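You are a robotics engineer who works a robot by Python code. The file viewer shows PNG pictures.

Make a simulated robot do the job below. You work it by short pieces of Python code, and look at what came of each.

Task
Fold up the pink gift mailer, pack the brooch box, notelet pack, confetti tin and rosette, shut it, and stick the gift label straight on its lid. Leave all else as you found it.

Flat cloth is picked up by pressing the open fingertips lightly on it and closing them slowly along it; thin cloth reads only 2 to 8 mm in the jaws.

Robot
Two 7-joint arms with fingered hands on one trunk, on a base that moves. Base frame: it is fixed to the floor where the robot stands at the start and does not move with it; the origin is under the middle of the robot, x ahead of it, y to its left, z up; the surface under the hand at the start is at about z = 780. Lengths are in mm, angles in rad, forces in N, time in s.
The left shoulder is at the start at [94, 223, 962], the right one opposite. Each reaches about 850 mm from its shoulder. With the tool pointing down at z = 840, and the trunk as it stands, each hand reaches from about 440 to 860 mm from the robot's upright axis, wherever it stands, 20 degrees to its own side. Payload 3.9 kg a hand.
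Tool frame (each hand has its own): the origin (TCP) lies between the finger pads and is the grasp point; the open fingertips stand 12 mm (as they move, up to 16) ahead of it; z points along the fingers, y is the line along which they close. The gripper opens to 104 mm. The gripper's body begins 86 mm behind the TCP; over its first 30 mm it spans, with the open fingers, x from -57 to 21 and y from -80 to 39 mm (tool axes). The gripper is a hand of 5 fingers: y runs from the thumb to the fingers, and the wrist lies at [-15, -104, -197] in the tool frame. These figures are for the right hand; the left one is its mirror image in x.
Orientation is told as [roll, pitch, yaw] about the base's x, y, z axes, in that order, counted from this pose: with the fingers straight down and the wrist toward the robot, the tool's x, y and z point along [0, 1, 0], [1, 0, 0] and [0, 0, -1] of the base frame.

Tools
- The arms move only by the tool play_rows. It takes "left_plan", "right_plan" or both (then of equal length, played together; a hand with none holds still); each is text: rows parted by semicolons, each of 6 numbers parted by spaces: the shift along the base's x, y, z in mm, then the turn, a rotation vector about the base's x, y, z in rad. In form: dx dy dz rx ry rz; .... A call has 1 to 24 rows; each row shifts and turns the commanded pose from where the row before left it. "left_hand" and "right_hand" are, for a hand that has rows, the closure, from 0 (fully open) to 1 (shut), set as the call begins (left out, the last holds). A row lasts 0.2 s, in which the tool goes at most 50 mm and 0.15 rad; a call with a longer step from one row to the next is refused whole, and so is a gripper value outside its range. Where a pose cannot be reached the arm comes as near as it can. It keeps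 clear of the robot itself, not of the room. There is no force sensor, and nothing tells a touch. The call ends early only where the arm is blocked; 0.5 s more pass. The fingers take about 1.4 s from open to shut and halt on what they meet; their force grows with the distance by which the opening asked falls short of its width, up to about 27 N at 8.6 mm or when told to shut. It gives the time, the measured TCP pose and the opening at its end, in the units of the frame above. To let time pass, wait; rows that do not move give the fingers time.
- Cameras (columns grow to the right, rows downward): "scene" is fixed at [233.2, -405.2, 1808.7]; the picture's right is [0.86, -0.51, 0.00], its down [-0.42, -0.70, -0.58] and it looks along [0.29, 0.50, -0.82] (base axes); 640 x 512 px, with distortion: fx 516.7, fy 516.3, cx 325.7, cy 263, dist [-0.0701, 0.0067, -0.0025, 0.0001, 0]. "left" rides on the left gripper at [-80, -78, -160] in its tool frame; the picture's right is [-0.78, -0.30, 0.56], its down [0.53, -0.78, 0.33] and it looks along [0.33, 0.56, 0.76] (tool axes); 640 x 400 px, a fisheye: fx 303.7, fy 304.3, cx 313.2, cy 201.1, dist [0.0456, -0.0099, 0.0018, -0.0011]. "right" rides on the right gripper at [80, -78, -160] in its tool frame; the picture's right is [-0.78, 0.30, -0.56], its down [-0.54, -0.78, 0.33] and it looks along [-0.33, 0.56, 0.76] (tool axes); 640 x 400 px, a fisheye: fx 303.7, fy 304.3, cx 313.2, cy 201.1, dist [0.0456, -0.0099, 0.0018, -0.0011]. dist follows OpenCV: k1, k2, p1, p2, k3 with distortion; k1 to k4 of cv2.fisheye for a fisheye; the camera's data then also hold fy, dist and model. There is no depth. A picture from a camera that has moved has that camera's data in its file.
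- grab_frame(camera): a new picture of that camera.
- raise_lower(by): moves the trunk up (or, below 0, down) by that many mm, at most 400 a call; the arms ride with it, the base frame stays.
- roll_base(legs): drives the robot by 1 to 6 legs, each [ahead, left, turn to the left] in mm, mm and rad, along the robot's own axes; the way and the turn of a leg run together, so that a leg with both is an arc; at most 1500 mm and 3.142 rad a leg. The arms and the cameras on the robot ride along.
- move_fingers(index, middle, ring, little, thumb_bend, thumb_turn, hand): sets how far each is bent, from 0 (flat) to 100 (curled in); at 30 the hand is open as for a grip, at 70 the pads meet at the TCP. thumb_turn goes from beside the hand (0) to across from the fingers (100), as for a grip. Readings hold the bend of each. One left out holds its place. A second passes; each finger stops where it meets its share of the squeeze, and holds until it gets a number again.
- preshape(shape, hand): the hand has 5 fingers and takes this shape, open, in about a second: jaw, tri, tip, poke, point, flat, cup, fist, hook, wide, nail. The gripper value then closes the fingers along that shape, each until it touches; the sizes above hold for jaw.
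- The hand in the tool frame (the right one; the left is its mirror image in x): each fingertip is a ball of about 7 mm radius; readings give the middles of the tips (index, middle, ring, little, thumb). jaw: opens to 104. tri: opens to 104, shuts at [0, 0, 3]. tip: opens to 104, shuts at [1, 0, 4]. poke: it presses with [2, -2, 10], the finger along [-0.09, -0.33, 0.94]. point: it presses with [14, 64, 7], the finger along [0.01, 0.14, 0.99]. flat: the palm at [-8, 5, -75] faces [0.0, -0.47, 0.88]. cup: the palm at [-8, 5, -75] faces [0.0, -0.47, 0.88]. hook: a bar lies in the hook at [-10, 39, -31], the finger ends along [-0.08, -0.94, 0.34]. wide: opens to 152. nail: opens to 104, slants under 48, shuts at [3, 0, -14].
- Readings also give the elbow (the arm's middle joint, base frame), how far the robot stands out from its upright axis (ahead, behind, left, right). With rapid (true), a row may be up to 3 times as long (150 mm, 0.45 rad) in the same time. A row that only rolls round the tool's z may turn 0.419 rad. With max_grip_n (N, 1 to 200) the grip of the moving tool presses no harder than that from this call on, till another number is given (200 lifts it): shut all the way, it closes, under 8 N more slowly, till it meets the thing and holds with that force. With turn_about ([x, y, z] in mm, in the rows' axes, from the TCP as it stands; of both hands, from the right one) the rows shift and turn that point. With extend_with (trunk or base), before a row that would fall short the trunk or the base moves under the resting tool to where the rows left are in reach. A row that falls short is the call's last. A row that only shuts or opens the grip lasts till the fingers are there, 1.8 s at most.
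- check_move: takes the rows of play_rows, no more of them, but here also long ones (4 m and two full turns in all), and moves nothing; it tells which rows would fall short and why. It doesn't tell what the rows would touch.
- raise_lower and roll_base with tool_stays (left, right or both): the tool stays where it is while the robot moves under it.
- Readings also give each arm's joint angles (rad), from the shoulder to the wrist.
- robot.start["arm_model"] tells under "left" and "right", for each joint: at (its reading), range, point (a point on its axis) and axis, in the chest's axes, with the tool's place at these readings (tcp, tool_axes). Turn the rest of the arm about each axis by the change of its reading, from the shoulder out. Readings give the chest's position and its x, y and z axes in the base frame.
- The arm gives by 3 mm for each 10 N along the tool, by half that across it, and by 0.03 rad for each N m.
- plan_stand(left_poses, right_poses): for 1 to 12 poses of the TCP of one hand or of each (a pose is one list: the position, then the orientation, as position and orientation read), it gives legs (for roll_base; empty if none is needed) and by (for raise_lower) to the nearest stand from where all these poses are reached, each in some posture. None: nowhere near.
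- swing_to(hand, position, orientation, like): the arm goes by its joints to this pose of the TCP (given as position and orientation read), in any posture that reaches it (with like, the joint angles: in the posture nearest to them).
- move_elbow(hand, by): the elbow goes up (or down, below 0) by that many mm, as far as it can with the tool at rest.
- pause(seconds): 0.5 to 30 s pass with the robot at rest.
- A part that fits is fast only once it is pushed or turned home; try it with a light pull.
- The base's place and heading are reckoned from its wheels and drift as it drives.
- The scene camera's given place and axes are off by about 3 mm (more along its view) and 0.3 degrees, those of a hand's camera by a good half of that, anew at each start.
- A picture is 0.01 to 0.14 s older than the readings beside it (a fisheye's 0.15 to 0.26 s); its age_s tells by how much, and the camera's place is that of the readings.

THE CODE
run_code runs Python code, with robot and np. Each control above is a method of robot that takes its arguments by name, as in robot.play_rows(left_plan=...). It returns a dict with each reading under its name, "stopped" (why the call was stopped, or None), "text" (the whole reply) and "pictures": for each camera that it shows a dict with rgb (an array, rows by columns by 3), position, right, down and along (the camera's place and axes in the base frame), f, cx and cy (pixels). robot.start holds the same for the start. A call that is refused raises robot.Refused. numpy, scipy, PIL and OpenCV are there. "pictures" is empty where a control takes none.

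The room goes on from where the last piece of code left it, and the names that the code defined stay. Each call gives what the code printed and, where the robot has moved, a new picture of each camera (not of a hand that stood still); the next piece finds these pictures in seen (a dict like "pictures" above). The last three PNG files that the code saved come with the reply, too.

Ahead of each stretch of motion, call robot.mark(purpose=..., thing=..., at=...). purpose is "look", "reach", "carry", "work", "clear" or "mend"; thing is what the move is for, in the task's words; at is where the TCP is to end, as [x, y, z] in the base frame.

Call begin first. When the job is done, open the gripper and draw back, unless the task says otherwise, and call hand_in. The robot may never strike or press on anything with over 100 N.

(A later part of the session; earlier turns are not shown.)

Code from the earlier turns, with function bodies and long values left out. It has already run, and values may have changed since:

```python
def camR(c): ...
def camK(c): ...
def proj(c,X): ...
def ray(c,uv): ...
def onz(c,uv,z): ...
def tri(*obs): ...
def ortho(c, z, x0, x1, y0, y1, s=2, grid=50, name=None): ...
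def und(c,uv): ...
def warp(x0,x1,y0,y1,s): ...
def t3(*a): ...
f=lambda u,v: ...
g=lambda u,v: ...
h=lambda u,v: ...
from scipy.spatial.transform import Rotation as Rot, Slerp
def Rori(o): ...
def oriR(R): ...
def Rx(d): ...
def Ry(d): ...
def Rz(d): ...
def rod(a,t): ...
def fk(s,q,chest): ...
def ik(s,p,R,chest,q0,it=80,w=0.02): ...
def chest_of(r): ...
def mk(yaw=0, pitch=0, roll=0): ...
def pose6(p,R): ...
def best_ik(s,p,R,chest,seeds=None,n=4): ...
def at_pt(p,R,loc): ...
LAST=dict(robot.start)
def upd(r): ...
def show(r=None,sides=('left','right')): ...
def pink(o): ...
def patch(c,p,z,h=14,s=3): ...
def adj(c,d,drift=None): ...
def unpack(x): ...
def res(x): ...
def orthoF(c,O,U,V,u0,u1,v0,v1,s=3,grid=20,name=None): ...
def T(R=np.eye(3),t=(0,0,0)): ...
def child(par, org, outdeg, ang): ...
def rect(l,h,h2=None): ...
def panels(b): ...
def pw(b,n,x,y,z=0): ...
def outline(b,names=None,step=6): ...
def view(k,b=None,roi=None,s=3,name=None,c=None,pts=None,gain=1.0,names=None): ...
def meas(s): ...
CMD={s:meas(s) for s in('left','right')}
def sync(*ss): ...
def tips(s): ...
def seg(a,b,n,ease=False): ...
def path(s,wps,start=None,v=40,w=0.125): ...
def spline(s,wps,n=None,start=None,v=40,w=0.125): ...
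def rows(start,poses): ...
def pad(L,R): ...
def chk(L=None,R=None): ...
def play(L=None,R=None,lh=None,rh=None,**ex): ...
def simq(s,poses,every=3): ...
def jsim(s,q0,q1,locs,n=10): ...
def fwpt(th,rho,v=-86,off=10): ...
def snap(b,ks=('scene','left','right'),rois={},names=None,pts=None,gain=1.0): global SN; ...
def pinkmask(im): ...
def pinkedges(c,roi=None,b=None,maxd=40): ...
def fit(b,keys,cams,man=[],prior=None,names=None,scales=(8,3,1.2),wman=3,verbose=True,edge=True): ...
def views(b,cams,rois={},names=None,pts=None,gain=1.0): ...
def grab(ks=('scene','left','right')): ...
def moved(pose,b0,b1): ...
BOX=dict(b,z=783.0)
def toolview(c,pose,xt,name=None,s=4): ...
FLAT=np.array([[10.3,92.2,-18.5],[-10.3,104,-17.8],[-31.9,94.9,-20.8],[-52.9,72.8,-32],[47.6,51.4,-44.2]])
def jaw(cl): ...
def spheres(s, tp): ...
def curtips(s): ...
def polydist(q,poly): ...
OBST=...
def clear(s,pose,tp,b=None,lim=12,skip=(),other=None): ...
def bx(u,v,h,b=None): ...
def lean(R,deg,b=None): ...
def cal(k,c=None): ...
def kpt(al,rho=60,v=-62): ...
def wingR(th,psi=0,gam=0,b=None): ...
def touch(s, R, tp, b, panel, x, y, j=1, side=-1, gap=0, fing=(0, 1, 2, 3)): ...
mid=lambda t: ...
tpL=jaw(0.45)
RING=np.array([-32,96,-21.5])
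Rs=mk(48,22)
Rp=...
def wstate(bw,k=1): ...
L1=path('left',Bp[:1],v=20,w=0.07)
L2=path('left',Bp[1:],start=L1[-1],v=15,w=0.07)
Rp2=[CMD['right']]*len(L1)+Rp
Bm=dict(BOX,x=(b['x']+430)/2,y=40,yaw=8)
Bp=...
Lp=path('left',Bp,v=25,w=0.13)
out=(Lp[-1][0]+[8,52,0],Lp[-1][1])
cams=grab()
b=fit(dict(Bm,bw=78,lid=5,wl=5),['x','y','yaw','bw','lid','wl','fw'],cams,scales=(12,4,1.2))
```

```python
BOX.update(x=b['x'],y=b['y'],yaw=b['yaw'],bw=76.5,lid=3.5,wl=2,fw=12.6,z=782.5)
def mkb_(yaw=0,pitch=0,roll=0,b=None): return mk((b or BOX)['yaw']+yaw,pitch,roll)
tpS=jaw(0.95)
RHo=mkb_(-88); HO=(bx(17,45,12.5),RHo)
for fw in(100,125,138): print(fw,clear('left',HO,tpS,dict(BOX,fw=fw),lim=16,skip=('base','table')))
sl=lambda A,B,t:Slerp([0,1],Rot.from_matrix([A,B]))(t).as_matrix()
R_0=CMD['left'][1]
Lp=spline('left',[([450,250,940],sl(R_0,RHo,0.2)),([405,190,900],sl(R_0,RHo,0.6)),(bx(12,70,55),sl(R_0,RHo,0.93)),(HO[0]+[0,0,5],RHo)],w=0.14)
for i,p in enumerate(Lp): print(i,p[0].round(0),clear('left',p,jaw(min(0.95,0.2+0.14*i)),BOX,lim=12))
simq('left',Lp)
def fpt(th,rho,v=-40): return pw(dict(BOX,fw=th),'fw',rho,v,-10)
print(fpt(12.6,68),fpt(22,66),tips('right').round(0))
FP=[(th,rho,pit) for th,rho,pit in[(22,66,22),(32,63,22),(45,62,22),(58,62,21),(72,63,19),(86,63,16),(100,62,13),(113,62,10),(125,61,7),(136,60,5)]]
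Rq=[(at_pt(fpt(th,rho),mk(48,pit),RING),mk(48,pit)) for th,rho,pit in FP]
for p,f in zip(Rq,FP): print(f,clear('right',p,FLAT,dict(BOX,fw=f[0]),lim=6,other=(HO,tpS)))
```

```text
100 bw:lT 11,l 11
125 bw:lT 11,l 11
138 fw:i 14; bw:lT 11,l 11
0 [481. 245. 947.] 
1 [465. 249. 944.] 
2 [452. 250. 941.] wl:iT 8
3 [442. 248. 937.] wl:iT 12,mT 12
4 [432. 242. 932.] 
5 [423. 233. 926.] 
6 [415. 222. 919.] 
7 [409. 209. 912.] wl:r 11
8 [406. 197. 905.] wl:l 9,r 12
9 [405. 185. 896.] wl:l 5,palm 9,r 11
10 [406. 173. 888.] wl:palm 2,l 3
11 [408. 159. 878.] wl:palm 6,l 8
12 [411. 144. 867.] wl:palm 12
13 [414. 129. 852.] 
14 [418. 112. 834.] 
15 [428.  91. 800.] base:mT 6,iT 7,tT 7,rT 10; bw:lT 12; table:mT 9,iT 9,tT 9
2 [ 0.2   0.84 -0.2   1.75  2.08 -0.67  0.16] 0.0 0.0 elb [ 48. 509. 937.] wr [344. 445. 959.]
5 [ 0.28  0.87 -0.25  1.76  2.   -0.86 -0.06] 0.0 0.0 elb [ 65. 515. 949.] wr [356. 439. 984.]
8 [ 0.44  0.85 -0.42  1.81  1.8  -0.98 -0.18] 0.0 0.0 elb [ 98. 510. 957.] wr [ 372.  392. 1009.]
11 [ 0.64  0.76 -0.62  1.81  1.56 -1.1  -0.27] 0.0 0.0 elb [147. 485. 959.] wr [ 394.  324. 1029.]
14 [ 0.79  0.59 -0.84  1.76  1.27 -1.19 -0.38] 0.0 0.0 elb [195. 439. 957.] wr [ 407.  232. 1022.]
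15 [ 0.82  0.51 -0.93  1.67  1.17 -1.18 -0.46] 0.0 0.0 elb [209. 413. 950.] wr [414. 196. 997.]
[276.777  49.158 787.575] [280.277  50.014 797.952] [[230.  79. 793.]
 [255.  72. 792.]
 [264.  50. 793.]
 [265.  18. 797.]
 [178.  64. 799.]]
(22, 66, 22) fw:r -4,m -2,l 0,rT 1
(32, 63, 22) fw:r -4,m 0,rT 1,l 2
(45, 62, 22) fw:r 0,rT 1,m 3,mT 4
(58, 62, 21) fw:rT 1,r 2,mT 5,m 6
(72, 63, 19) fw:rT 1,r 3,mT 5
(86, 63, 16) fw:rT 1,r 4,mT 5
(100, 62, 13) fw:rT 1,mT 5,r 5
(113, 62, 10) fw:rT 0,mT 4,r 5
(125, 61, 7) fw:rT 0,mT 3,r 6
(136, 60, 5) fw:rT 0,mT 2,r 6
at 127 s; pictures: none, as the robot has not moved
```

```python
Lp=spline('left',[([440,252,938],sl(R_0,RHo,0.2)),([385,190,895],sl(R_0,RHo,0.6)),(bx(6,68,52),sl(R_0,RHo,0.93)),(HO[0]+[0,0,6],RHo)],w=0.14)
print([clear('left',p,jaw(min(0.95,0.2+0.14*i)),BOX,lim=10) for i,p in enumerate(Lp)])
Lp+=path('left',[(HO[0]-[0,0,6.5],RHo,2)],start=Lp[-1])
Rs=mk(41,22); RING=np.array(LAST['right_fingertips'][2])
Rp=[CMD['right']]*(len(Lp)-4)+path('right',[(at_pt([266,49,784],Rs,RING),Rs,2),(at_pt([275.5,49,785],Rs,RING),Rs,2)])
robot.mark(purpose='reach',thing='pink gift mailer base',at=[float(v) for v in HO[0]])
r=play(Lp,Rp,lh=0.95); print(tips('left').round(1),tips('right').round(1))
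robot.mark(purpose='work',thing='pink gift mailer front wall',at=[float(v) for v in Rq[-1][0]])
Rq=[(at_pt(fpt(th,rho),mk(41,pit),RING),mk(41,pit)) for th,rho,pit in FP]
r=play(None,[(at_pt([277,49.5,791],Rs,RING),Rs)]+Rq[:6])
cams=grab(); b=fit(dict(BOX,fw=84),['x','y','yaw','tilt','bw','lid','fw'],cams,scales=(12,4,1.2))
views(b,cams)
```

```text
['', '', '', '', '', '', '', '', '', '', '', '', '', '', '', 'base:mT 7,iT 8,tT 8; table:mT 10']
left at [429.4  89.3 794.7] err [ 1.3 -2.   6.2] [ 0.1 -0.3 -0.2] gap 6.4 q [0.799, 0.494, -0.913, 1.665, 1.152, -1.189, -0.476]
right at [193.3  19.2 725.6] err [ 0.6 -1.4  0.2] [ 0.4  0.3 -0.1] gap 96.0 q [-0.33, 0.616, -0.838, 2.269, -0.346, -0.59, 0.515]
[[426.1  77.9 791. ]
 [441.9  83.1 791.2]
 [458.2  85.7 794.9]
 [474.3  88.6 806.9]
 [426.3 100.1 791.9]] [[245.8  79.4 784.6]
 [269.4  69.5 783.1]
 [276.5  47.  784.9]
 [272.9  15.1 788.6]
 [192.9  71.1 790.5]]
left at [431.5  90.  794.6] err [ 3.4 -1.3  6.1] [ 0.1 -0.5 -0.2] gap 7.4 q [0.799, 0.492, -0.913, 1.665, 1.148, -1.187, -0.476]
right at [241.9  30.  792.1] err [-0.4  0.1 -1.7] [0.1 0.4 0. ] gap 96.0 q [-0.014, 0.548, -0.876, 2.424, -0.016, -1.061, 0.389]
{'x': 425.4, 'y': 40.8, 'yaw': 14.1, 'tilt': 0.2, 'bw': 77.4, 'lid': 2.6, 'fw': 83.5} n {'scene': 365, 'left': 544, 'right': 414} med 0.82
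at 133 s; pictures: scene, right, left, a.png, b.png, c.png
```

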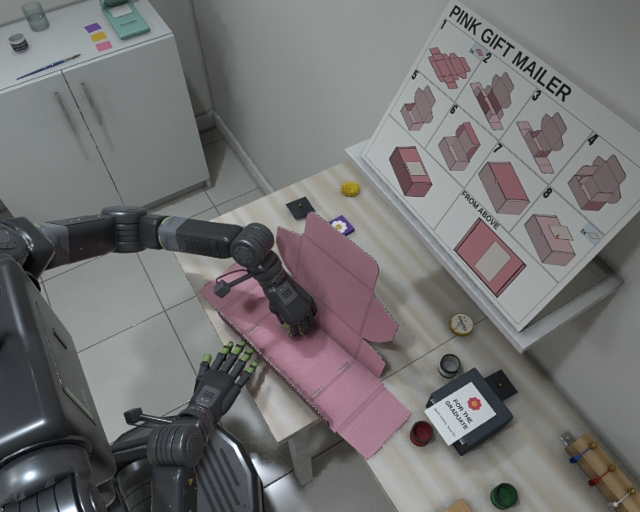

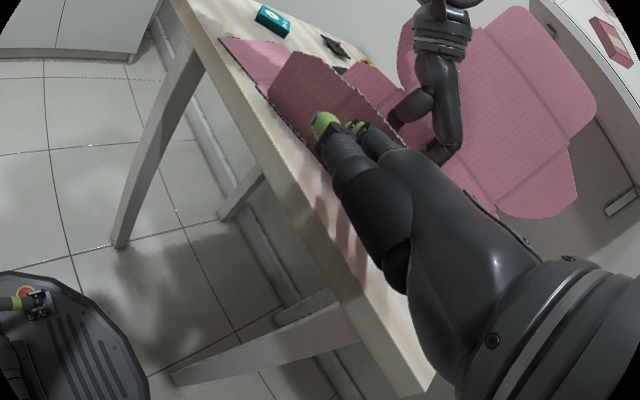

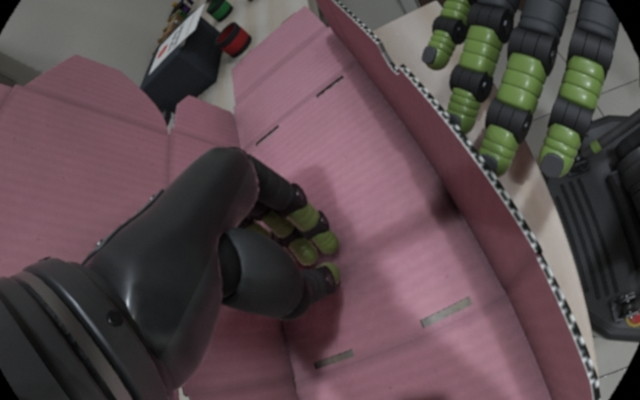

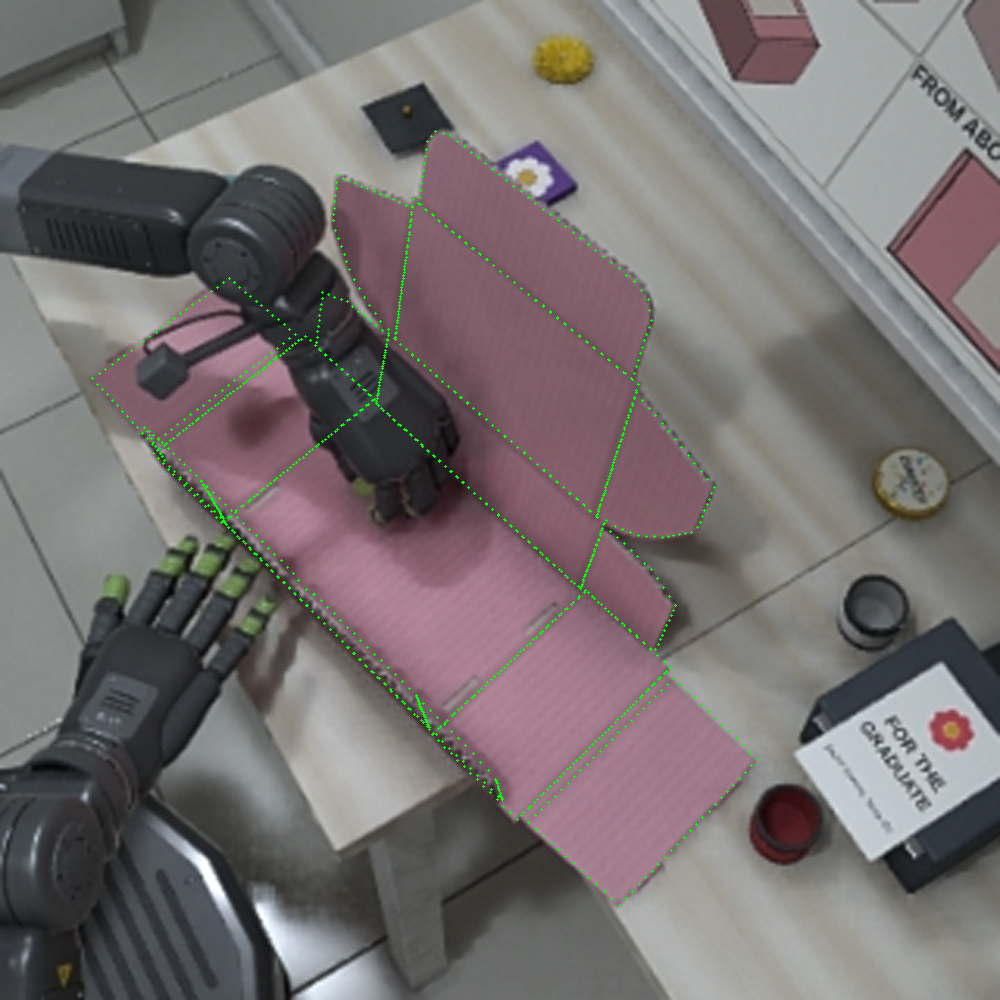

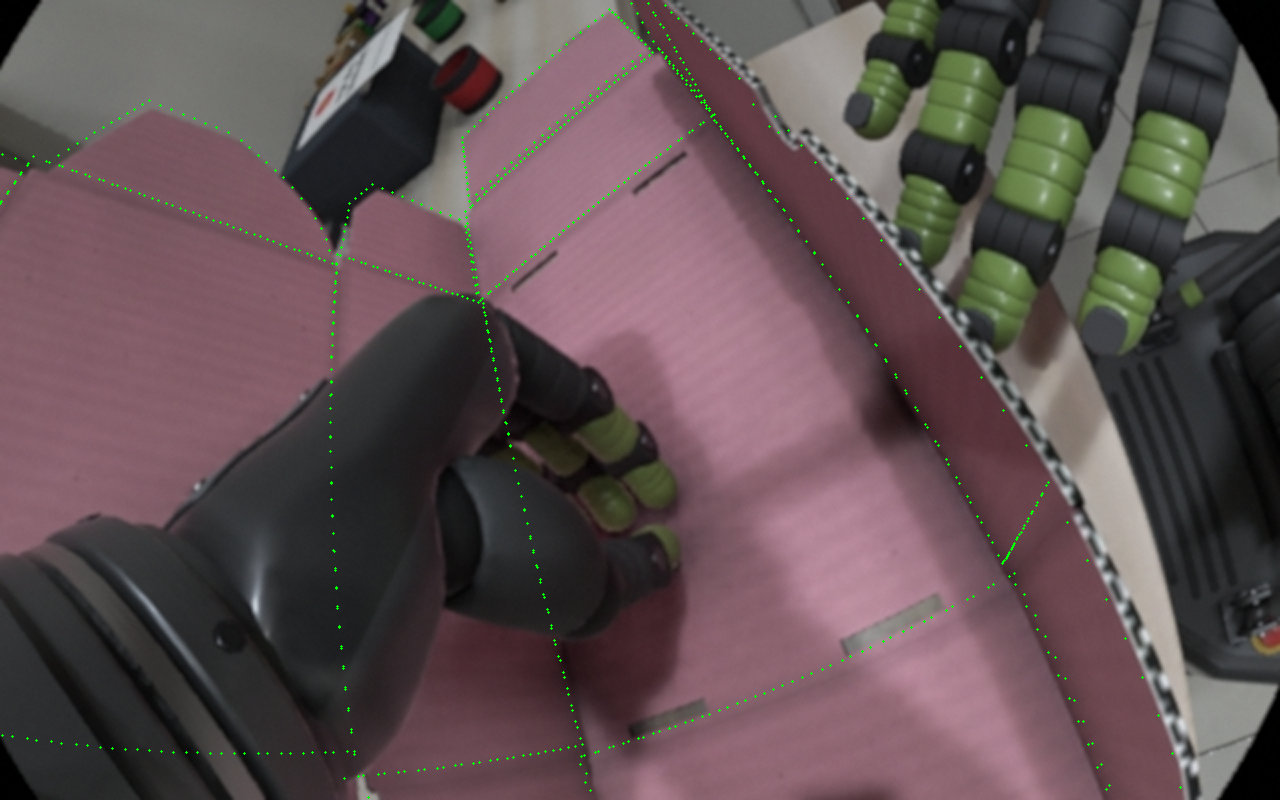

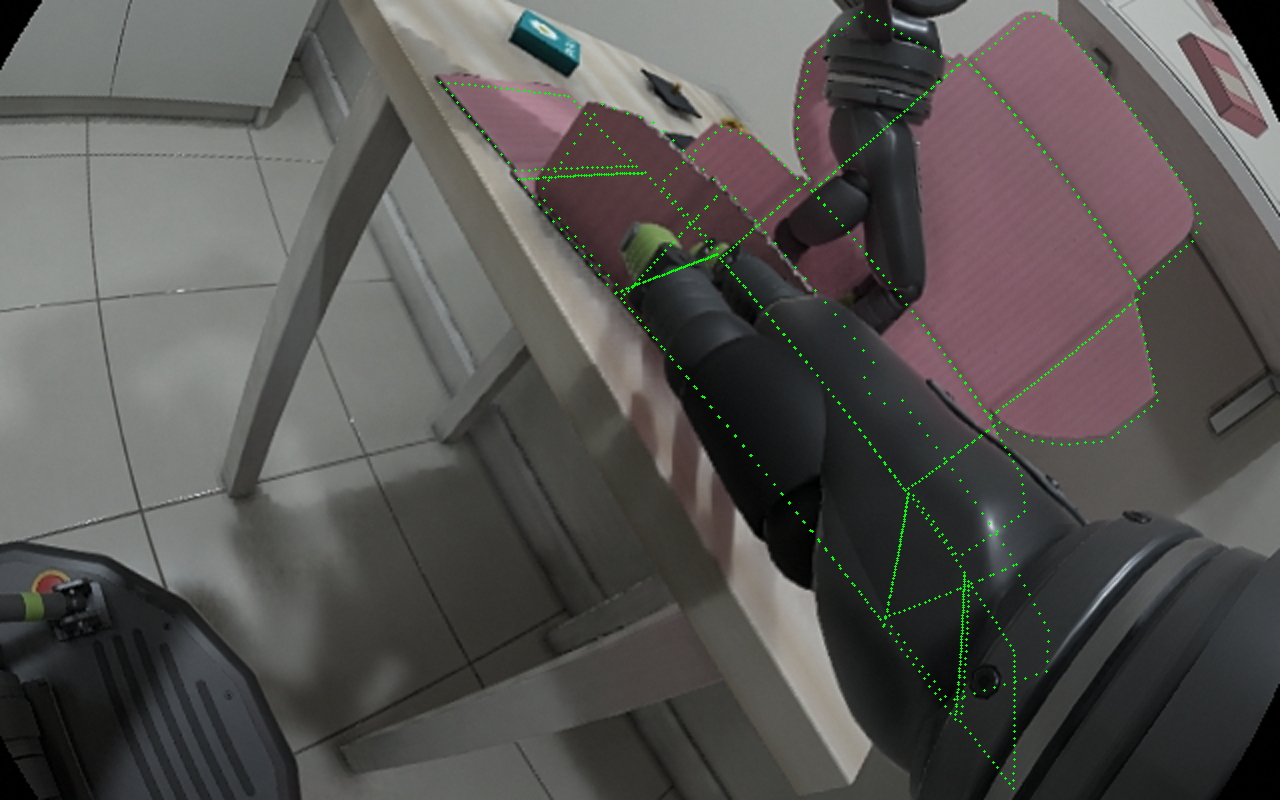

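```python
BOX.update(x=b['x'],y=b['y'],yaw=b['yaw'],bw=77)
Rq=[(at_pt(fpt(th,rho,-42),mk(41,pit),RING),mk(41,pit)) for th,rho,pit in[(100,62,13),(113,62,10),(125,61,7),(134,60,5),(141,60,4)]]
r=play(None,Rq)
cams=grab(); b=fit(dict(BOX,fw=137),['x','y','yaw','tilt','fw','efl','efr'],cams,scales=(8,3,1.2),prior=dict(efl=10,efr=10))
views(b,cams); print(LAST['right_fingertips'],clear('left',meas('left'),curtips('left'),b,lim=20))
```

```text
left at [431.1  90.3 794.6] err [ 3.  -1.   6.1] [ 0.1 -0.4 -0. ] gap 4.9 q [0.799, 0.494, -0.913, 1.667, 1.15, -1.187, -0.475]
right at [290.9  36.6 797.7] err [-0.4  0.4  1.3] [ 0.8 -0.2 -0.1] gap 96.0 q [0.272, 0.405, -0.855, 2.29, 0.243, -1.386, 0.346]
{'x': 428.4, 'y': 43.6, 'yaw': 13.5, 'tilt': 1.3, 'fw': 129.3, 'efl': -4.3, 'efr': -5.7} n {'scene': 342, 'left': 458, 'right': 530} med 0.91
[[11.7, 95.4, -25.0], [-10.3, 106.2, -18.0], [-31.7, 97.4, -22.6], [-54.7, 77.1, -37.3], [40.1, 55.4, -47.3]] base:mT 0,tT 0,iT 0,m 4; fw:i 16,t 19; bw:lT 13,l 14; table:mT 3,tT 3,iT 4,m 8
at 135 s; pictures: scene, right, a.png, b.png, c.png
```

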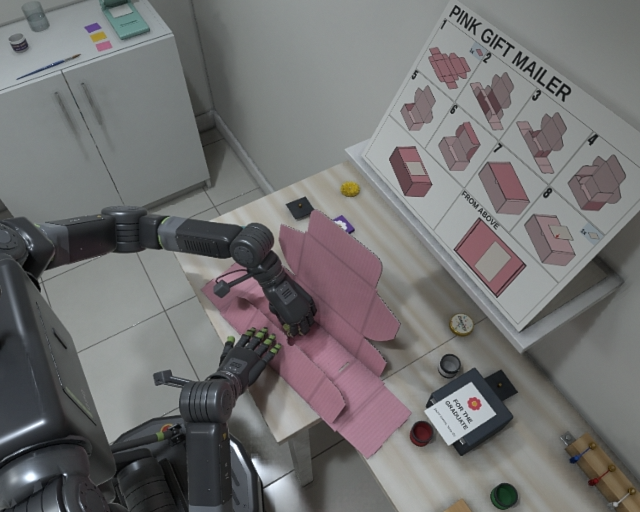

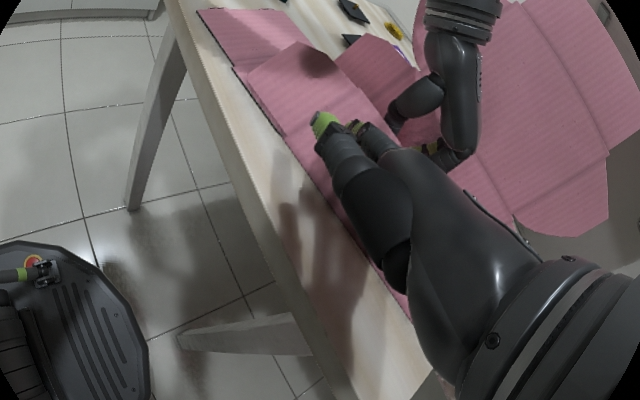

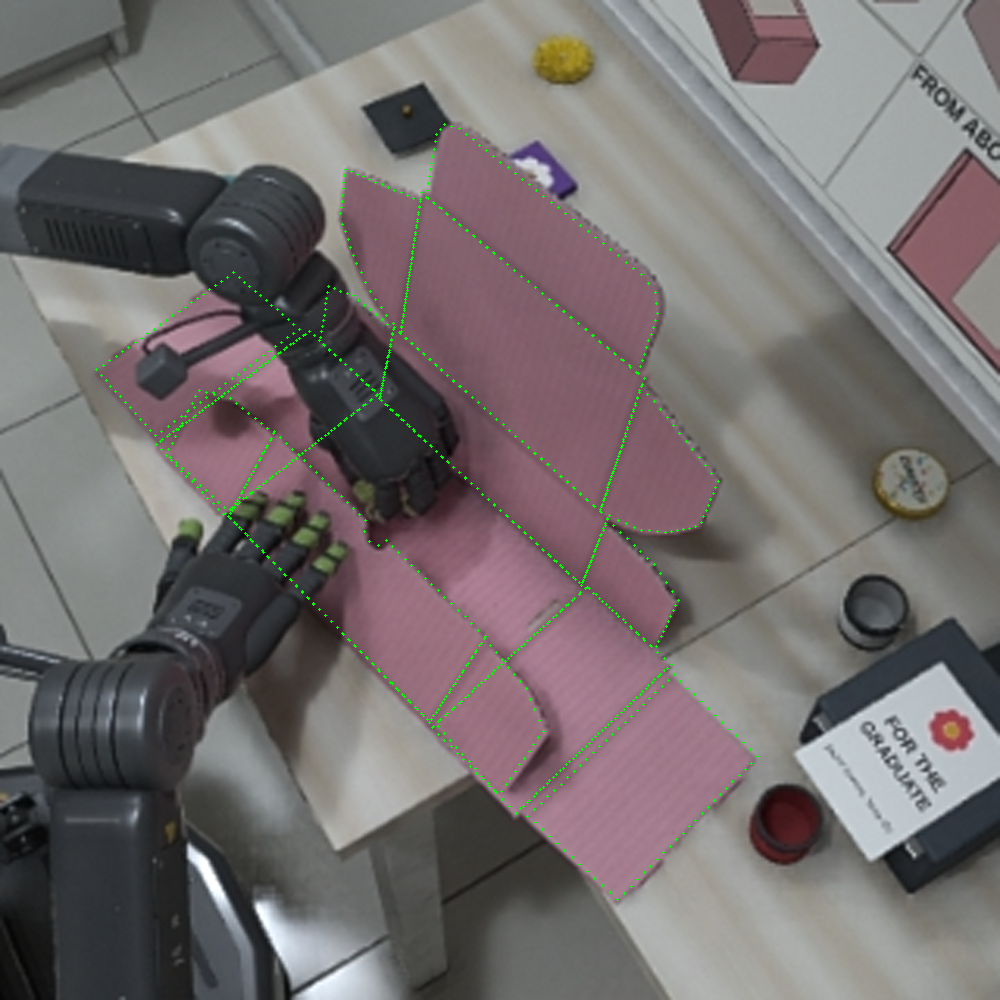

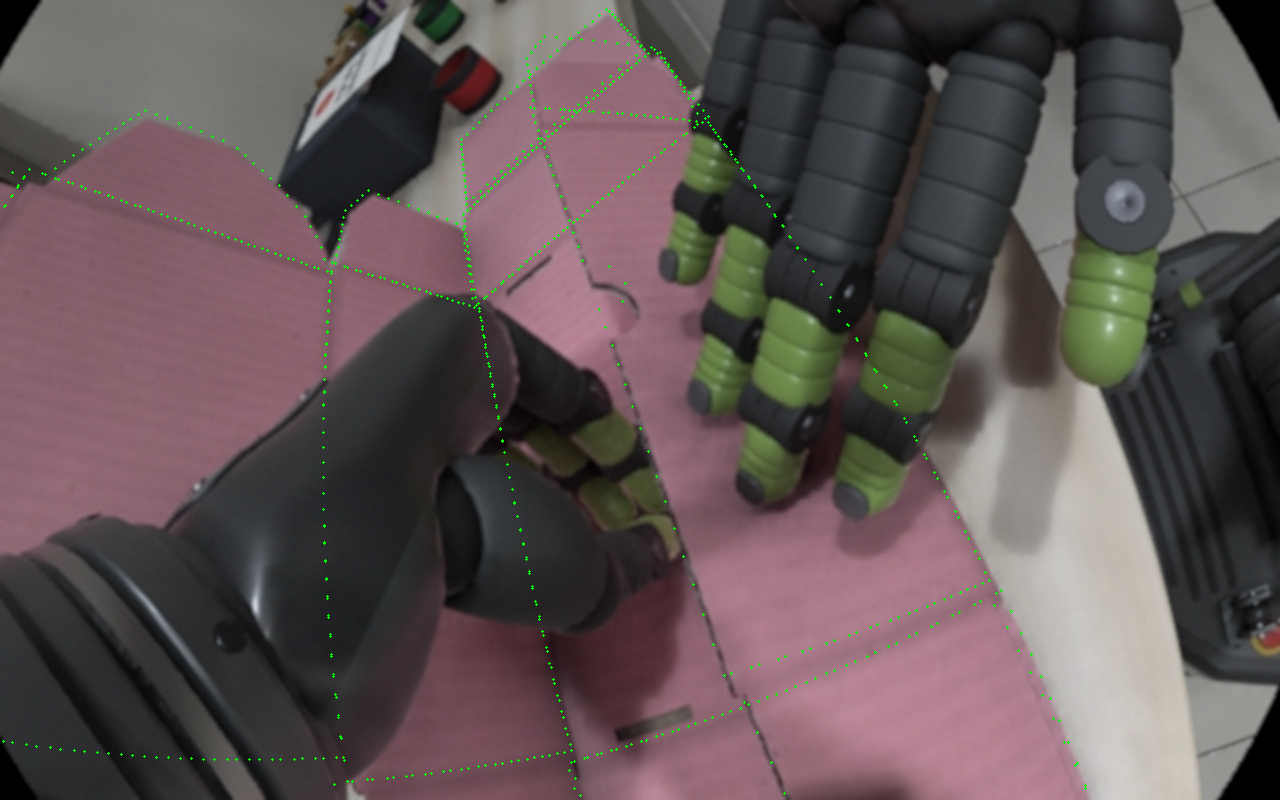

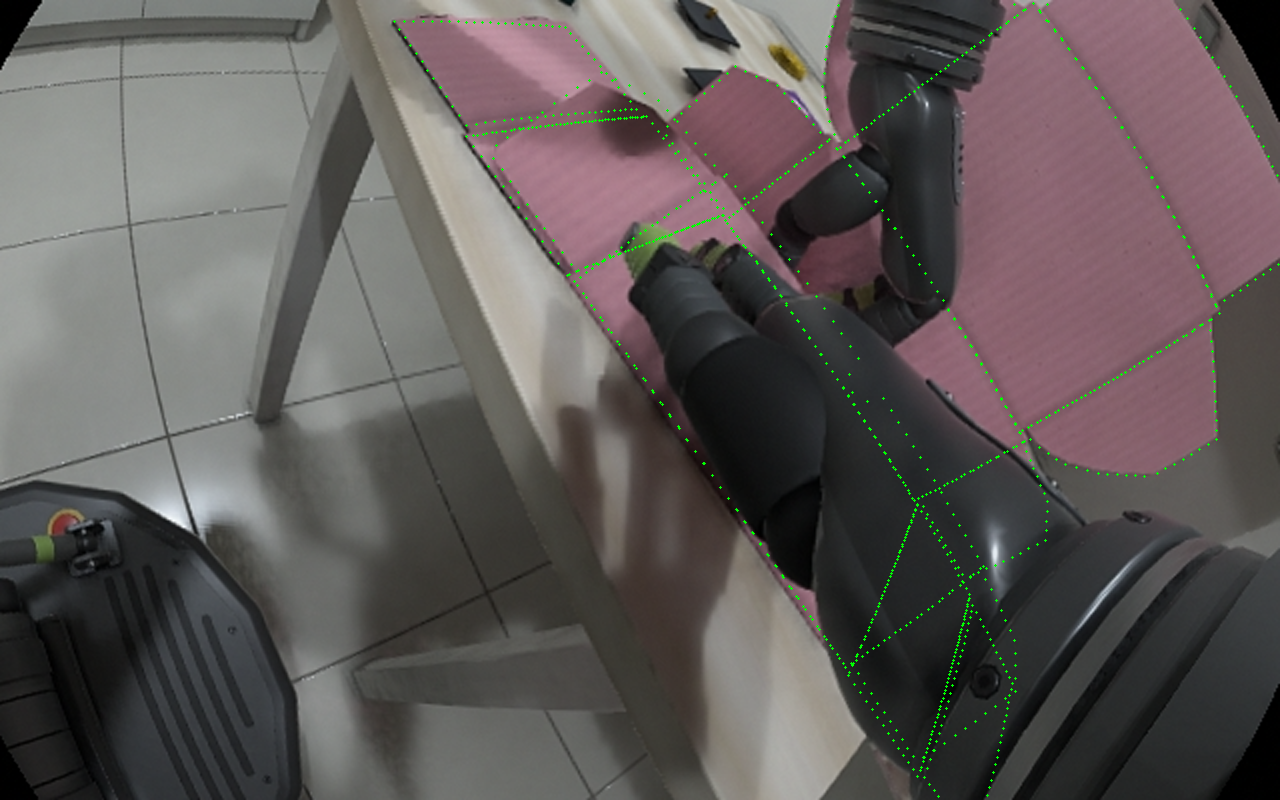

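```python
r=play(None,path('right',[(CMD['right'][0]+[5,1,-8],None,2)]))
cams=grab(); b=fit(dict(b,fw=137,tilt=0),['x','y','yaw','fw','efl','efr'],cams,scales=(5,2,1.2),prior=dict(efl=10,efr=10))
print(LAST['right_fingertips'],clear('left',meas('left'),curtips('left'),b,lim=20))
r=upd(robot.pause(seconds=12))
cams=grab(); b=fit(b,['x','y','yaw','fw','efl','efr'],cams,scales=(3,1.2),prior=dict(efl=10,efr=10)); print(r['right_position'],r['right_fingertips'])
views(b,cams)
```

```text
left at [431.4  88.5 795.3] err [ 3.3 -2.8  6.8] [ 0.1 -0.5 -0.2] gap 7.6 q [0.799, 0.494, -0.913, 1.665, 1.15, -1.187, -0.476]
right at [295.1  37.4 792.9] err [-1.2  0.2  4.5] [ 1.2 -1.3 -0.1] gap 96.0 q [0.262, 0.41, -0.857, 2.271, 0.225, -1.342, 0.339]
{'x': 428.6, 'y': 46.7, 'yaw': 13.6, 'fw': 137.0, 'efl': -6.4, 'efr': -7.3} n {'scene': 318, 'left': 399, 'right': 488} med 1.11
[[11.7, 95.4, -25.0], [-10.3, 106.2, -18.0], [-32.6, 96.4, -22.1], [-54.7, 77.1, -37.3], [40.1, 55.4, -47.3]] base:mT 1,iT 2,tT 2,m 6; fw:i 10,t 13; bw:lT 14,l 15; table:mT 4,iT 4,tT 4,m 8
{'x': 428.7, 'y': 47.2, 'yaw': 13.1, 'fw': 137.2, 'efl': -7.7, 'efr': -7.6} n {'scene': 285, 'left': 407, 'right': 484} med 0.95
[296.1, 38.4, 793.0] [[11.7, 95.4, -25.0], [-10.3, 106.2, -18.0], [-32.2, 97.8, -24.0], [-54.7, 77.1, -37.3], [40.1, 55.4, -47.3]]
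at 148 s; pictures: scene, right, a.png, b.png, c.png
```

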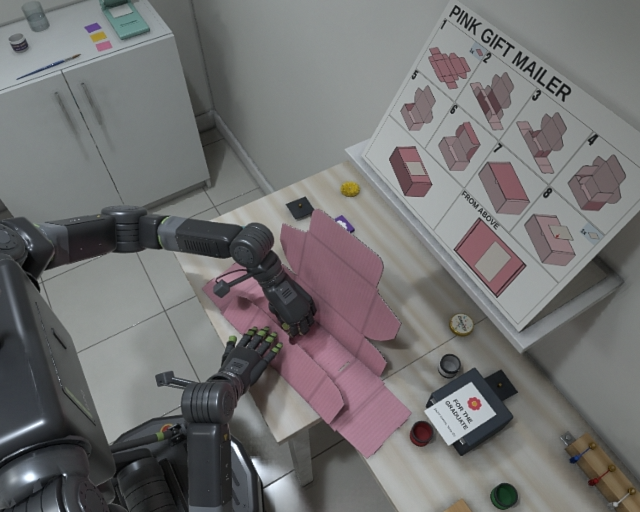

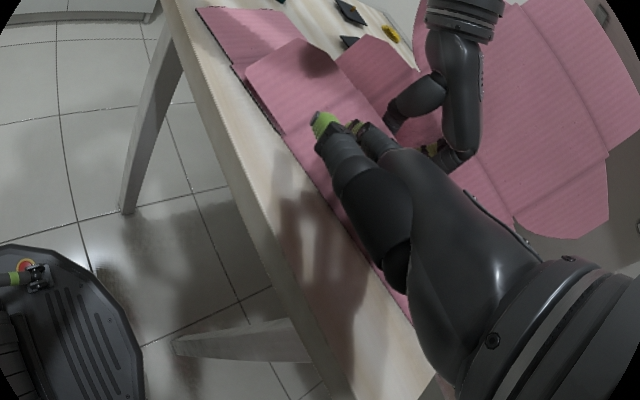

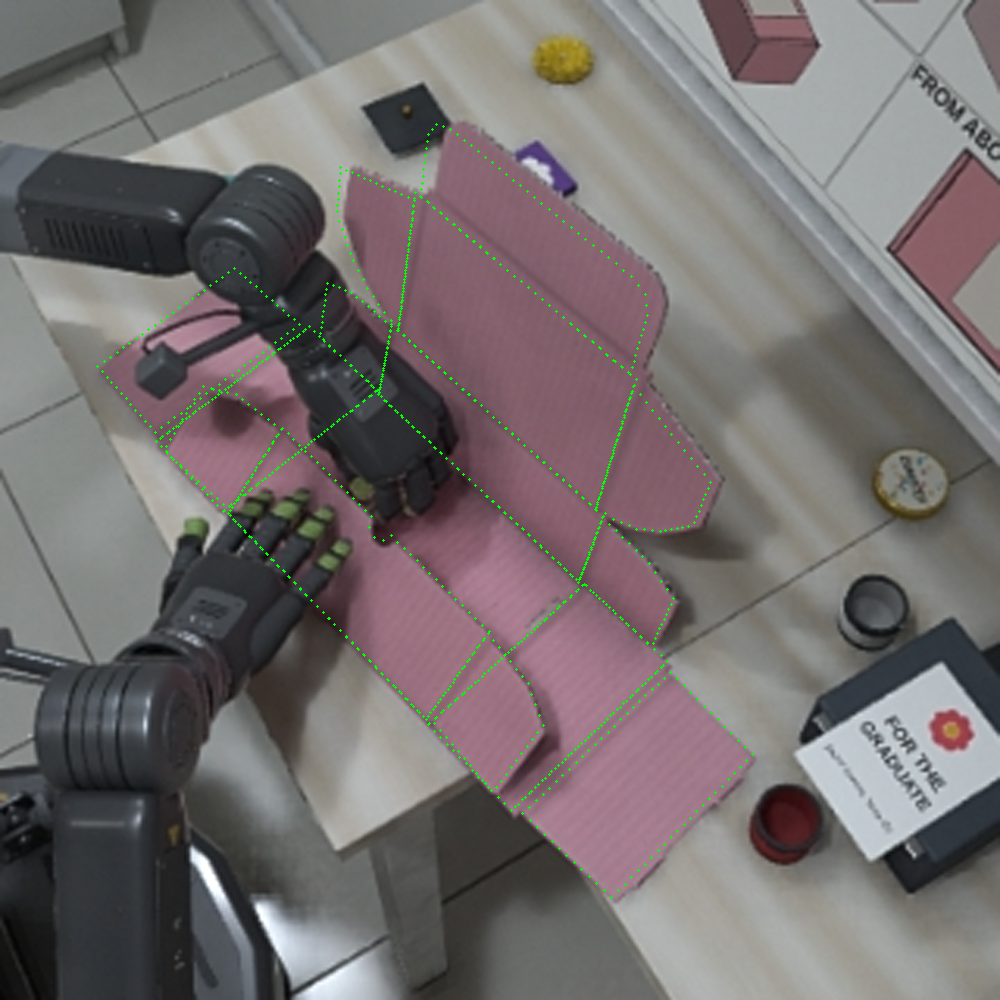

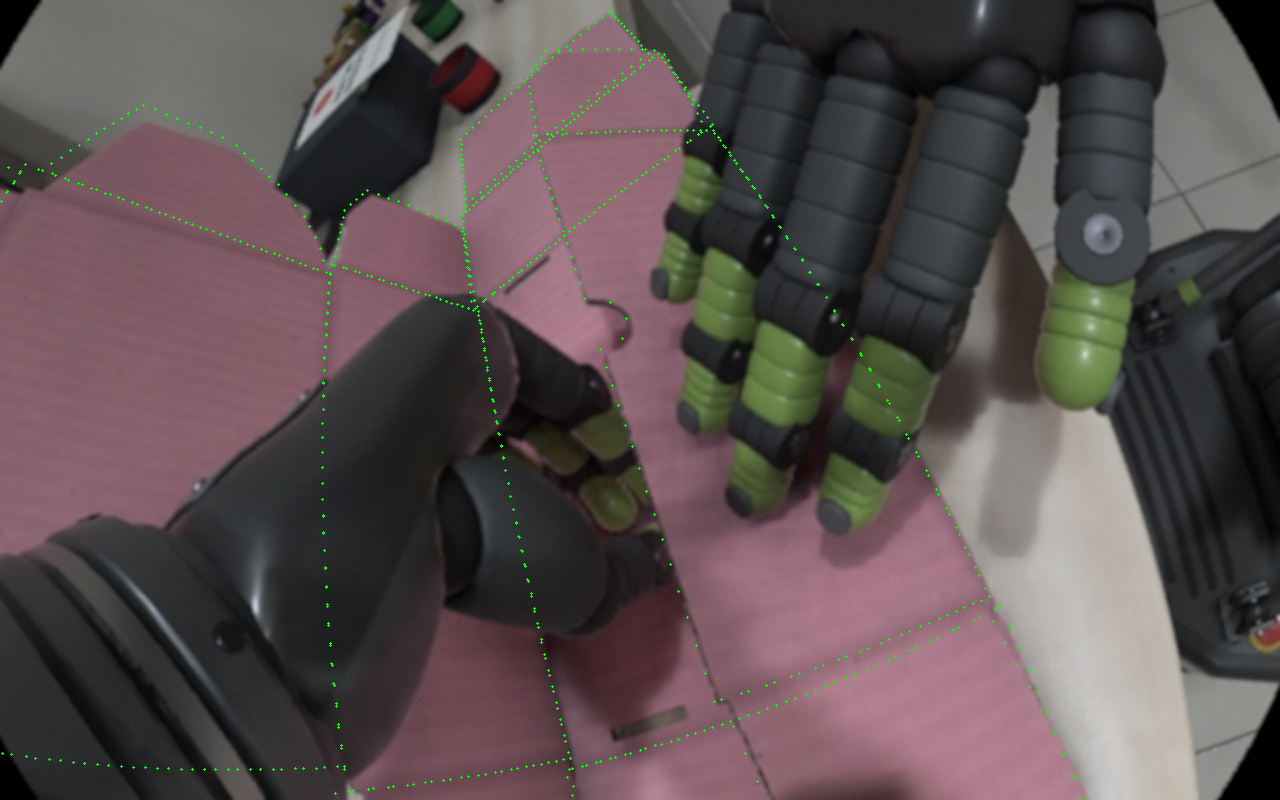

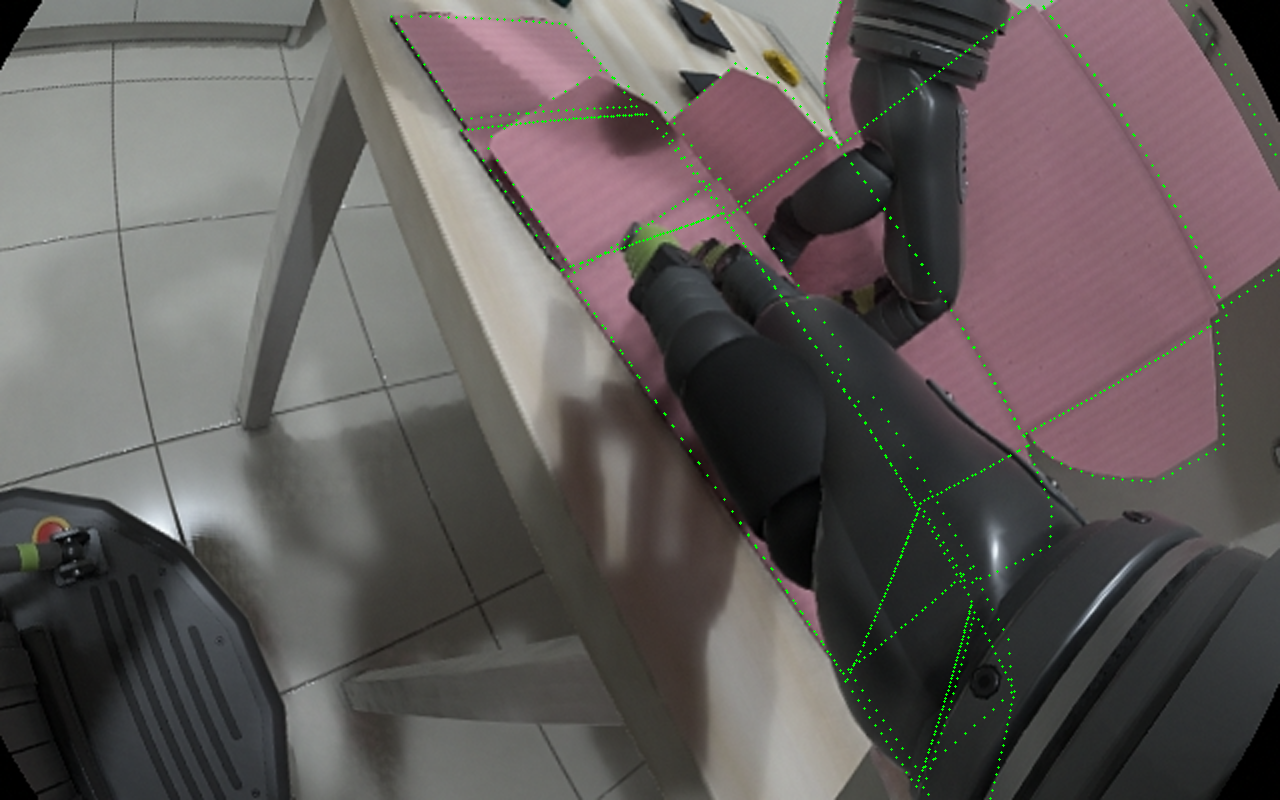

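```python
KEYS=['x','y','yaw','fw','efl','efr','bw','lid','z']
b=fit(b,KEYS,cams,scales=(6,3,1.2),prior=dict(efl=10,efr=10,z=2))
for i in range(2):
    r=upd(robot.pause(seconds=8))
    cams=grab(); b=fit(b,KEYS,cams,scales=(3,1.2),prior=dict(efl=10,efr=10,z=2)); print(r['clock'],r['right_position'])
views(b,cams)
```

```text
{'x': 428.7, 'y': 47.0, 'yaw': 13.0, 'fw': 137.5, 'efl': -8.0, 'efr': -7.2, 'bw': 76.7, 'lid': 0.2, 'z': 782.0} n {'scene': 345, 'left': 451, 'right': 531} med 0.72
{'x': 428.8, 'y': 46.8, 'yaw': 13.1, 'fw': 137.2, 'efl': -8.1, 'efr': -8.0, 'bw': 76.9, 'lid': -0.1, 'z': 782.2} n {'scene': 340, 'left': 457, 'right': 525} med 0.71
156.0 [296.0, 38.3, 792.8]
{'x': 428.7, 'y': 46.7, 'yaw': 13.1, 'fw': 137.3, 'efl': -8.2, 'efr': -8.7, 'bw': 76.8, 'lid': -0.1, 'z': 782.8} n {'scene': 340, 'left': 455, 'right': 546} med 0.74
164.0 [296.3, 38.4, 792.8]
at 164 s; pictures: scene, a.png, b.png, c.png
```

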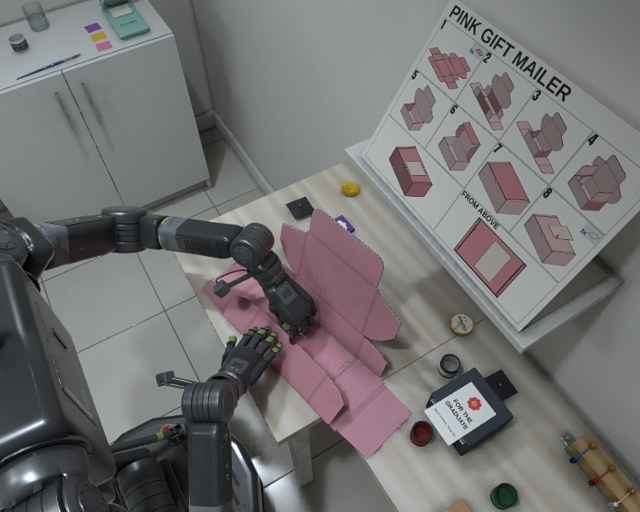

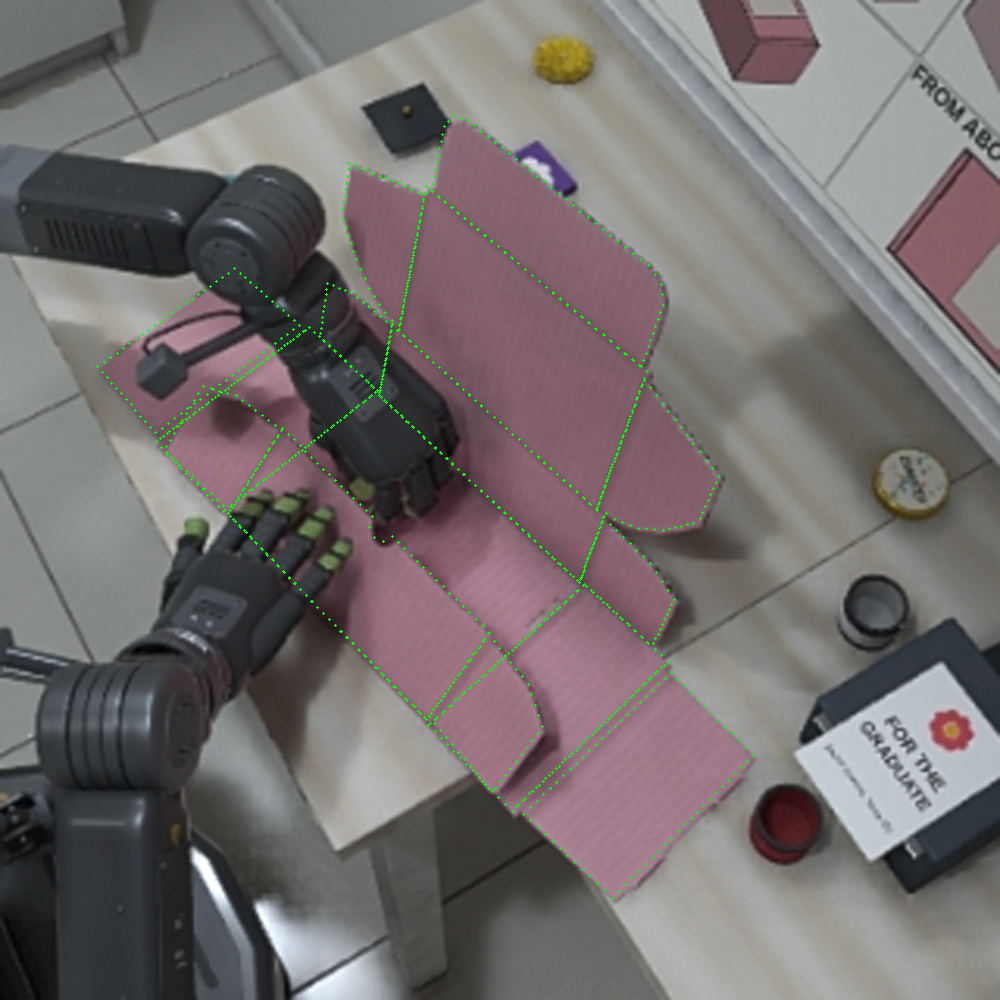

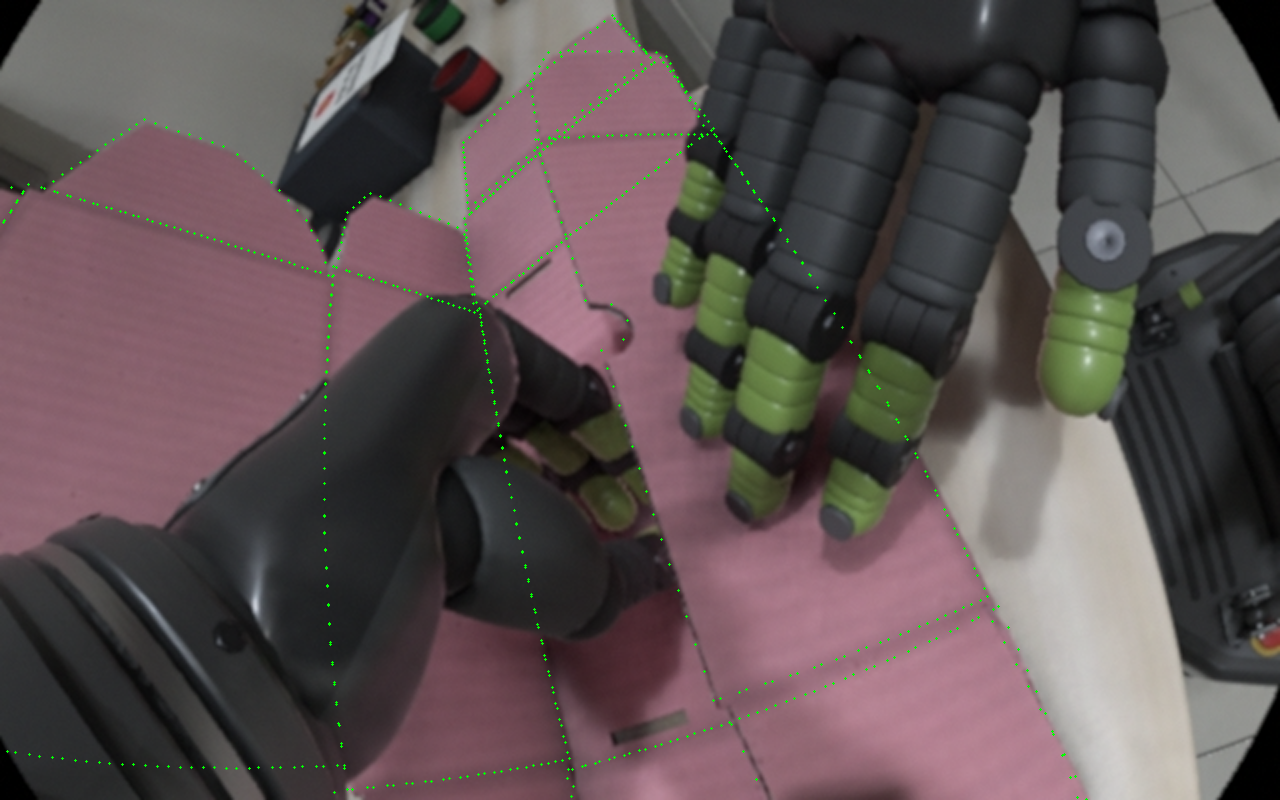

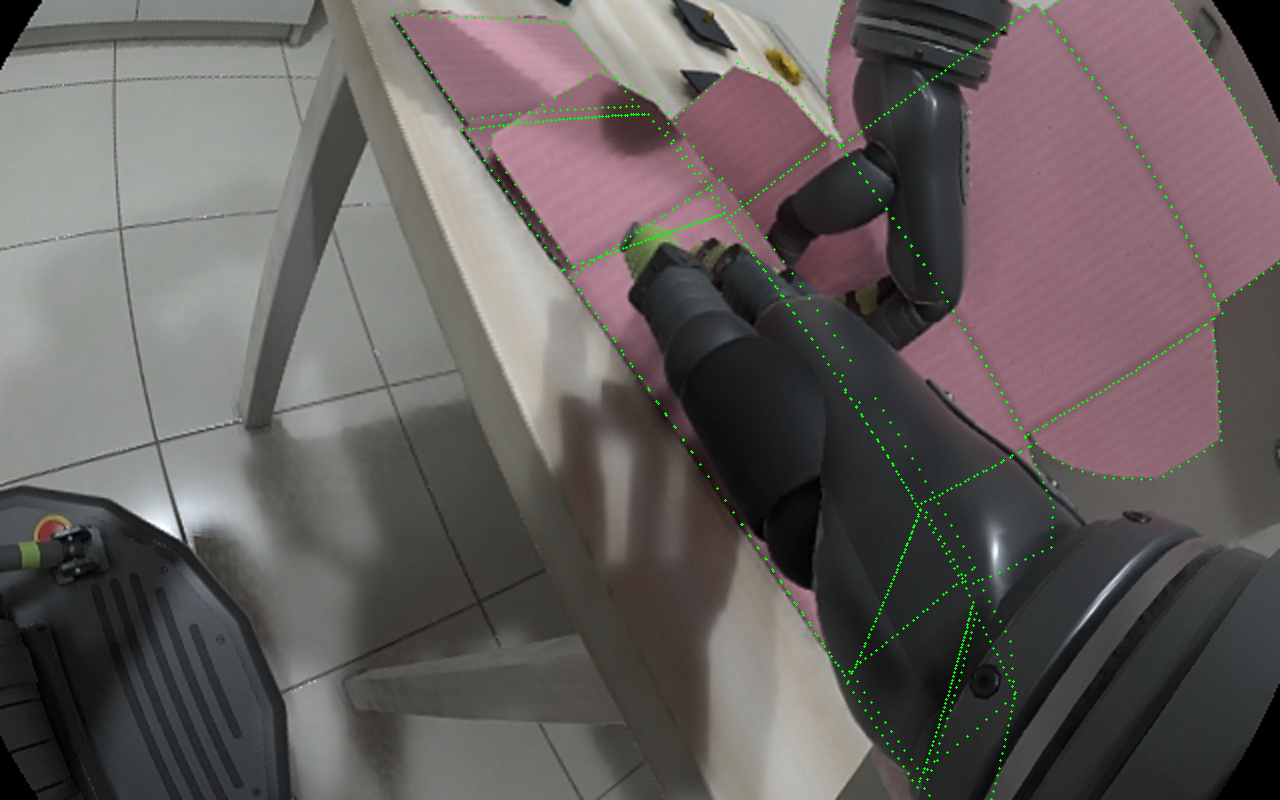

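```python
print(OBST, RING, FLAT)
print(LAST['text'])
C=grab()
views(b,C)
```

```text
{'table': (array([ 284.7, -110.7,  745. ]), array([846.7, 476.3, 780. ])), 'table2': (array([ 421.7, -903.7,  745. ]), array([ 846.7, -110.7,  780. ])), 'shelf': (array([ 633.7, -283.7, 1118. ]), array([ 856.7,  336.3, 1600. ])), 'wall': (array([ 846.7, -903.7,    0. ]), array([ 896.7,  896.3, 2000. ])), 'cap1': (array([516.7, 234.3, 780. ]), array([588.7, 301.3, 803. ])), 'cap2': (array([591.7, 356.3, 780. ]), array([656.7, 421.3, 803. ])), 'redjar': (array([ 518.7, -265.7,  780. ]), array([ 563.7, -217.7,  820. ])), 'whitejar': (array([ 651.7, -183.7,  780. ]), array([ 696.7, -136.7,  820. ])), 'disp': (array([ 581.7, -338.7,  780. ]), array([ 721.7, -203.7,  862. ])), 'brooch': (array([396.7, 344.3, 780. ]), array([476.7, 424.3, 797. ])), 'note': (array([618.7, 248.3, 780. ]), array([708.7, 310.3, 791. ])), 'tin': (array([ 736.7, -123.7,  780. ]), array([791.7, -65.7, 795. ])), 'ros': (array([741.7, 354.3, 780. ]), array([796.7, 408.3, 800. ]))} [-32.9  97.5 -24.9] [[ 10.3  92.2 -18.5]
 [-10.3 104.  -17.8]
 [-31.9  94.9 -20.8]
 [-52.9  72.8 -32. ]
 [ 47.6  51.4 -44.2]]
clock: 164.0
left_position: [432.1, 89.7, 795.4]
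left_orientation: [0.006, 0.001, -1.3]
left_finger_gap: 6.3
left_shape: jaw
left_bend: [68.0, 68.0, 68.0, 68.0, 67.0, 100.0]
left_fingertips: [[-5.6, 10.0, 4.2], [10.8, 10.0, 4.6], [26.8, 11.2, -0.1], [43.1, 12.7, -12.0], [0.4, -10.5, 2.8]]
left_joint angles: [0.799, 0.492, -0.913, 1.665, 1.15, -1.189, -0.475]
left_elbow: [210.0, 408.2, 945.0]
right_position: [296.3, 38.4, 792.8]
right_orientation: [0.001, -0.1, 0.718]
right_finger_gap: 96.0
right_shape: flat
right_bend: [0.0, 1.0, 0.0, 0.0, 70.0, 0.0]
right_fingertips: [[11.7, 95.4, -25.0], [-11.2, 105.1, -19.6], [-32.2, 97.8, -24.0], [-54.7, 77.1, -37.3], [40.1, 55.4, -47.3]]
right_joint angles: [0.265, 0.408, -0.857, 2.267, 0.23, -1.34, 0.335]
right_elbow: [78.5, -294.9, 858.1]
trunk travel left (down, up): [-270.0, 121.0]
robot x, y, heading: [-26.0, 47.1, 0.002]
stands out: [523.0, 385.0, 442.0, 414.0]
chest position: [-41.1, 43.7, 1155.6]
chest axes: [[0.9986, 0.0006, -0.0531], [-0.0006, 1.0, 0.0001], [0.0531, -0.0001, 0.9986]]
at 164 s; pictures: a.png, b.png, c.png
```

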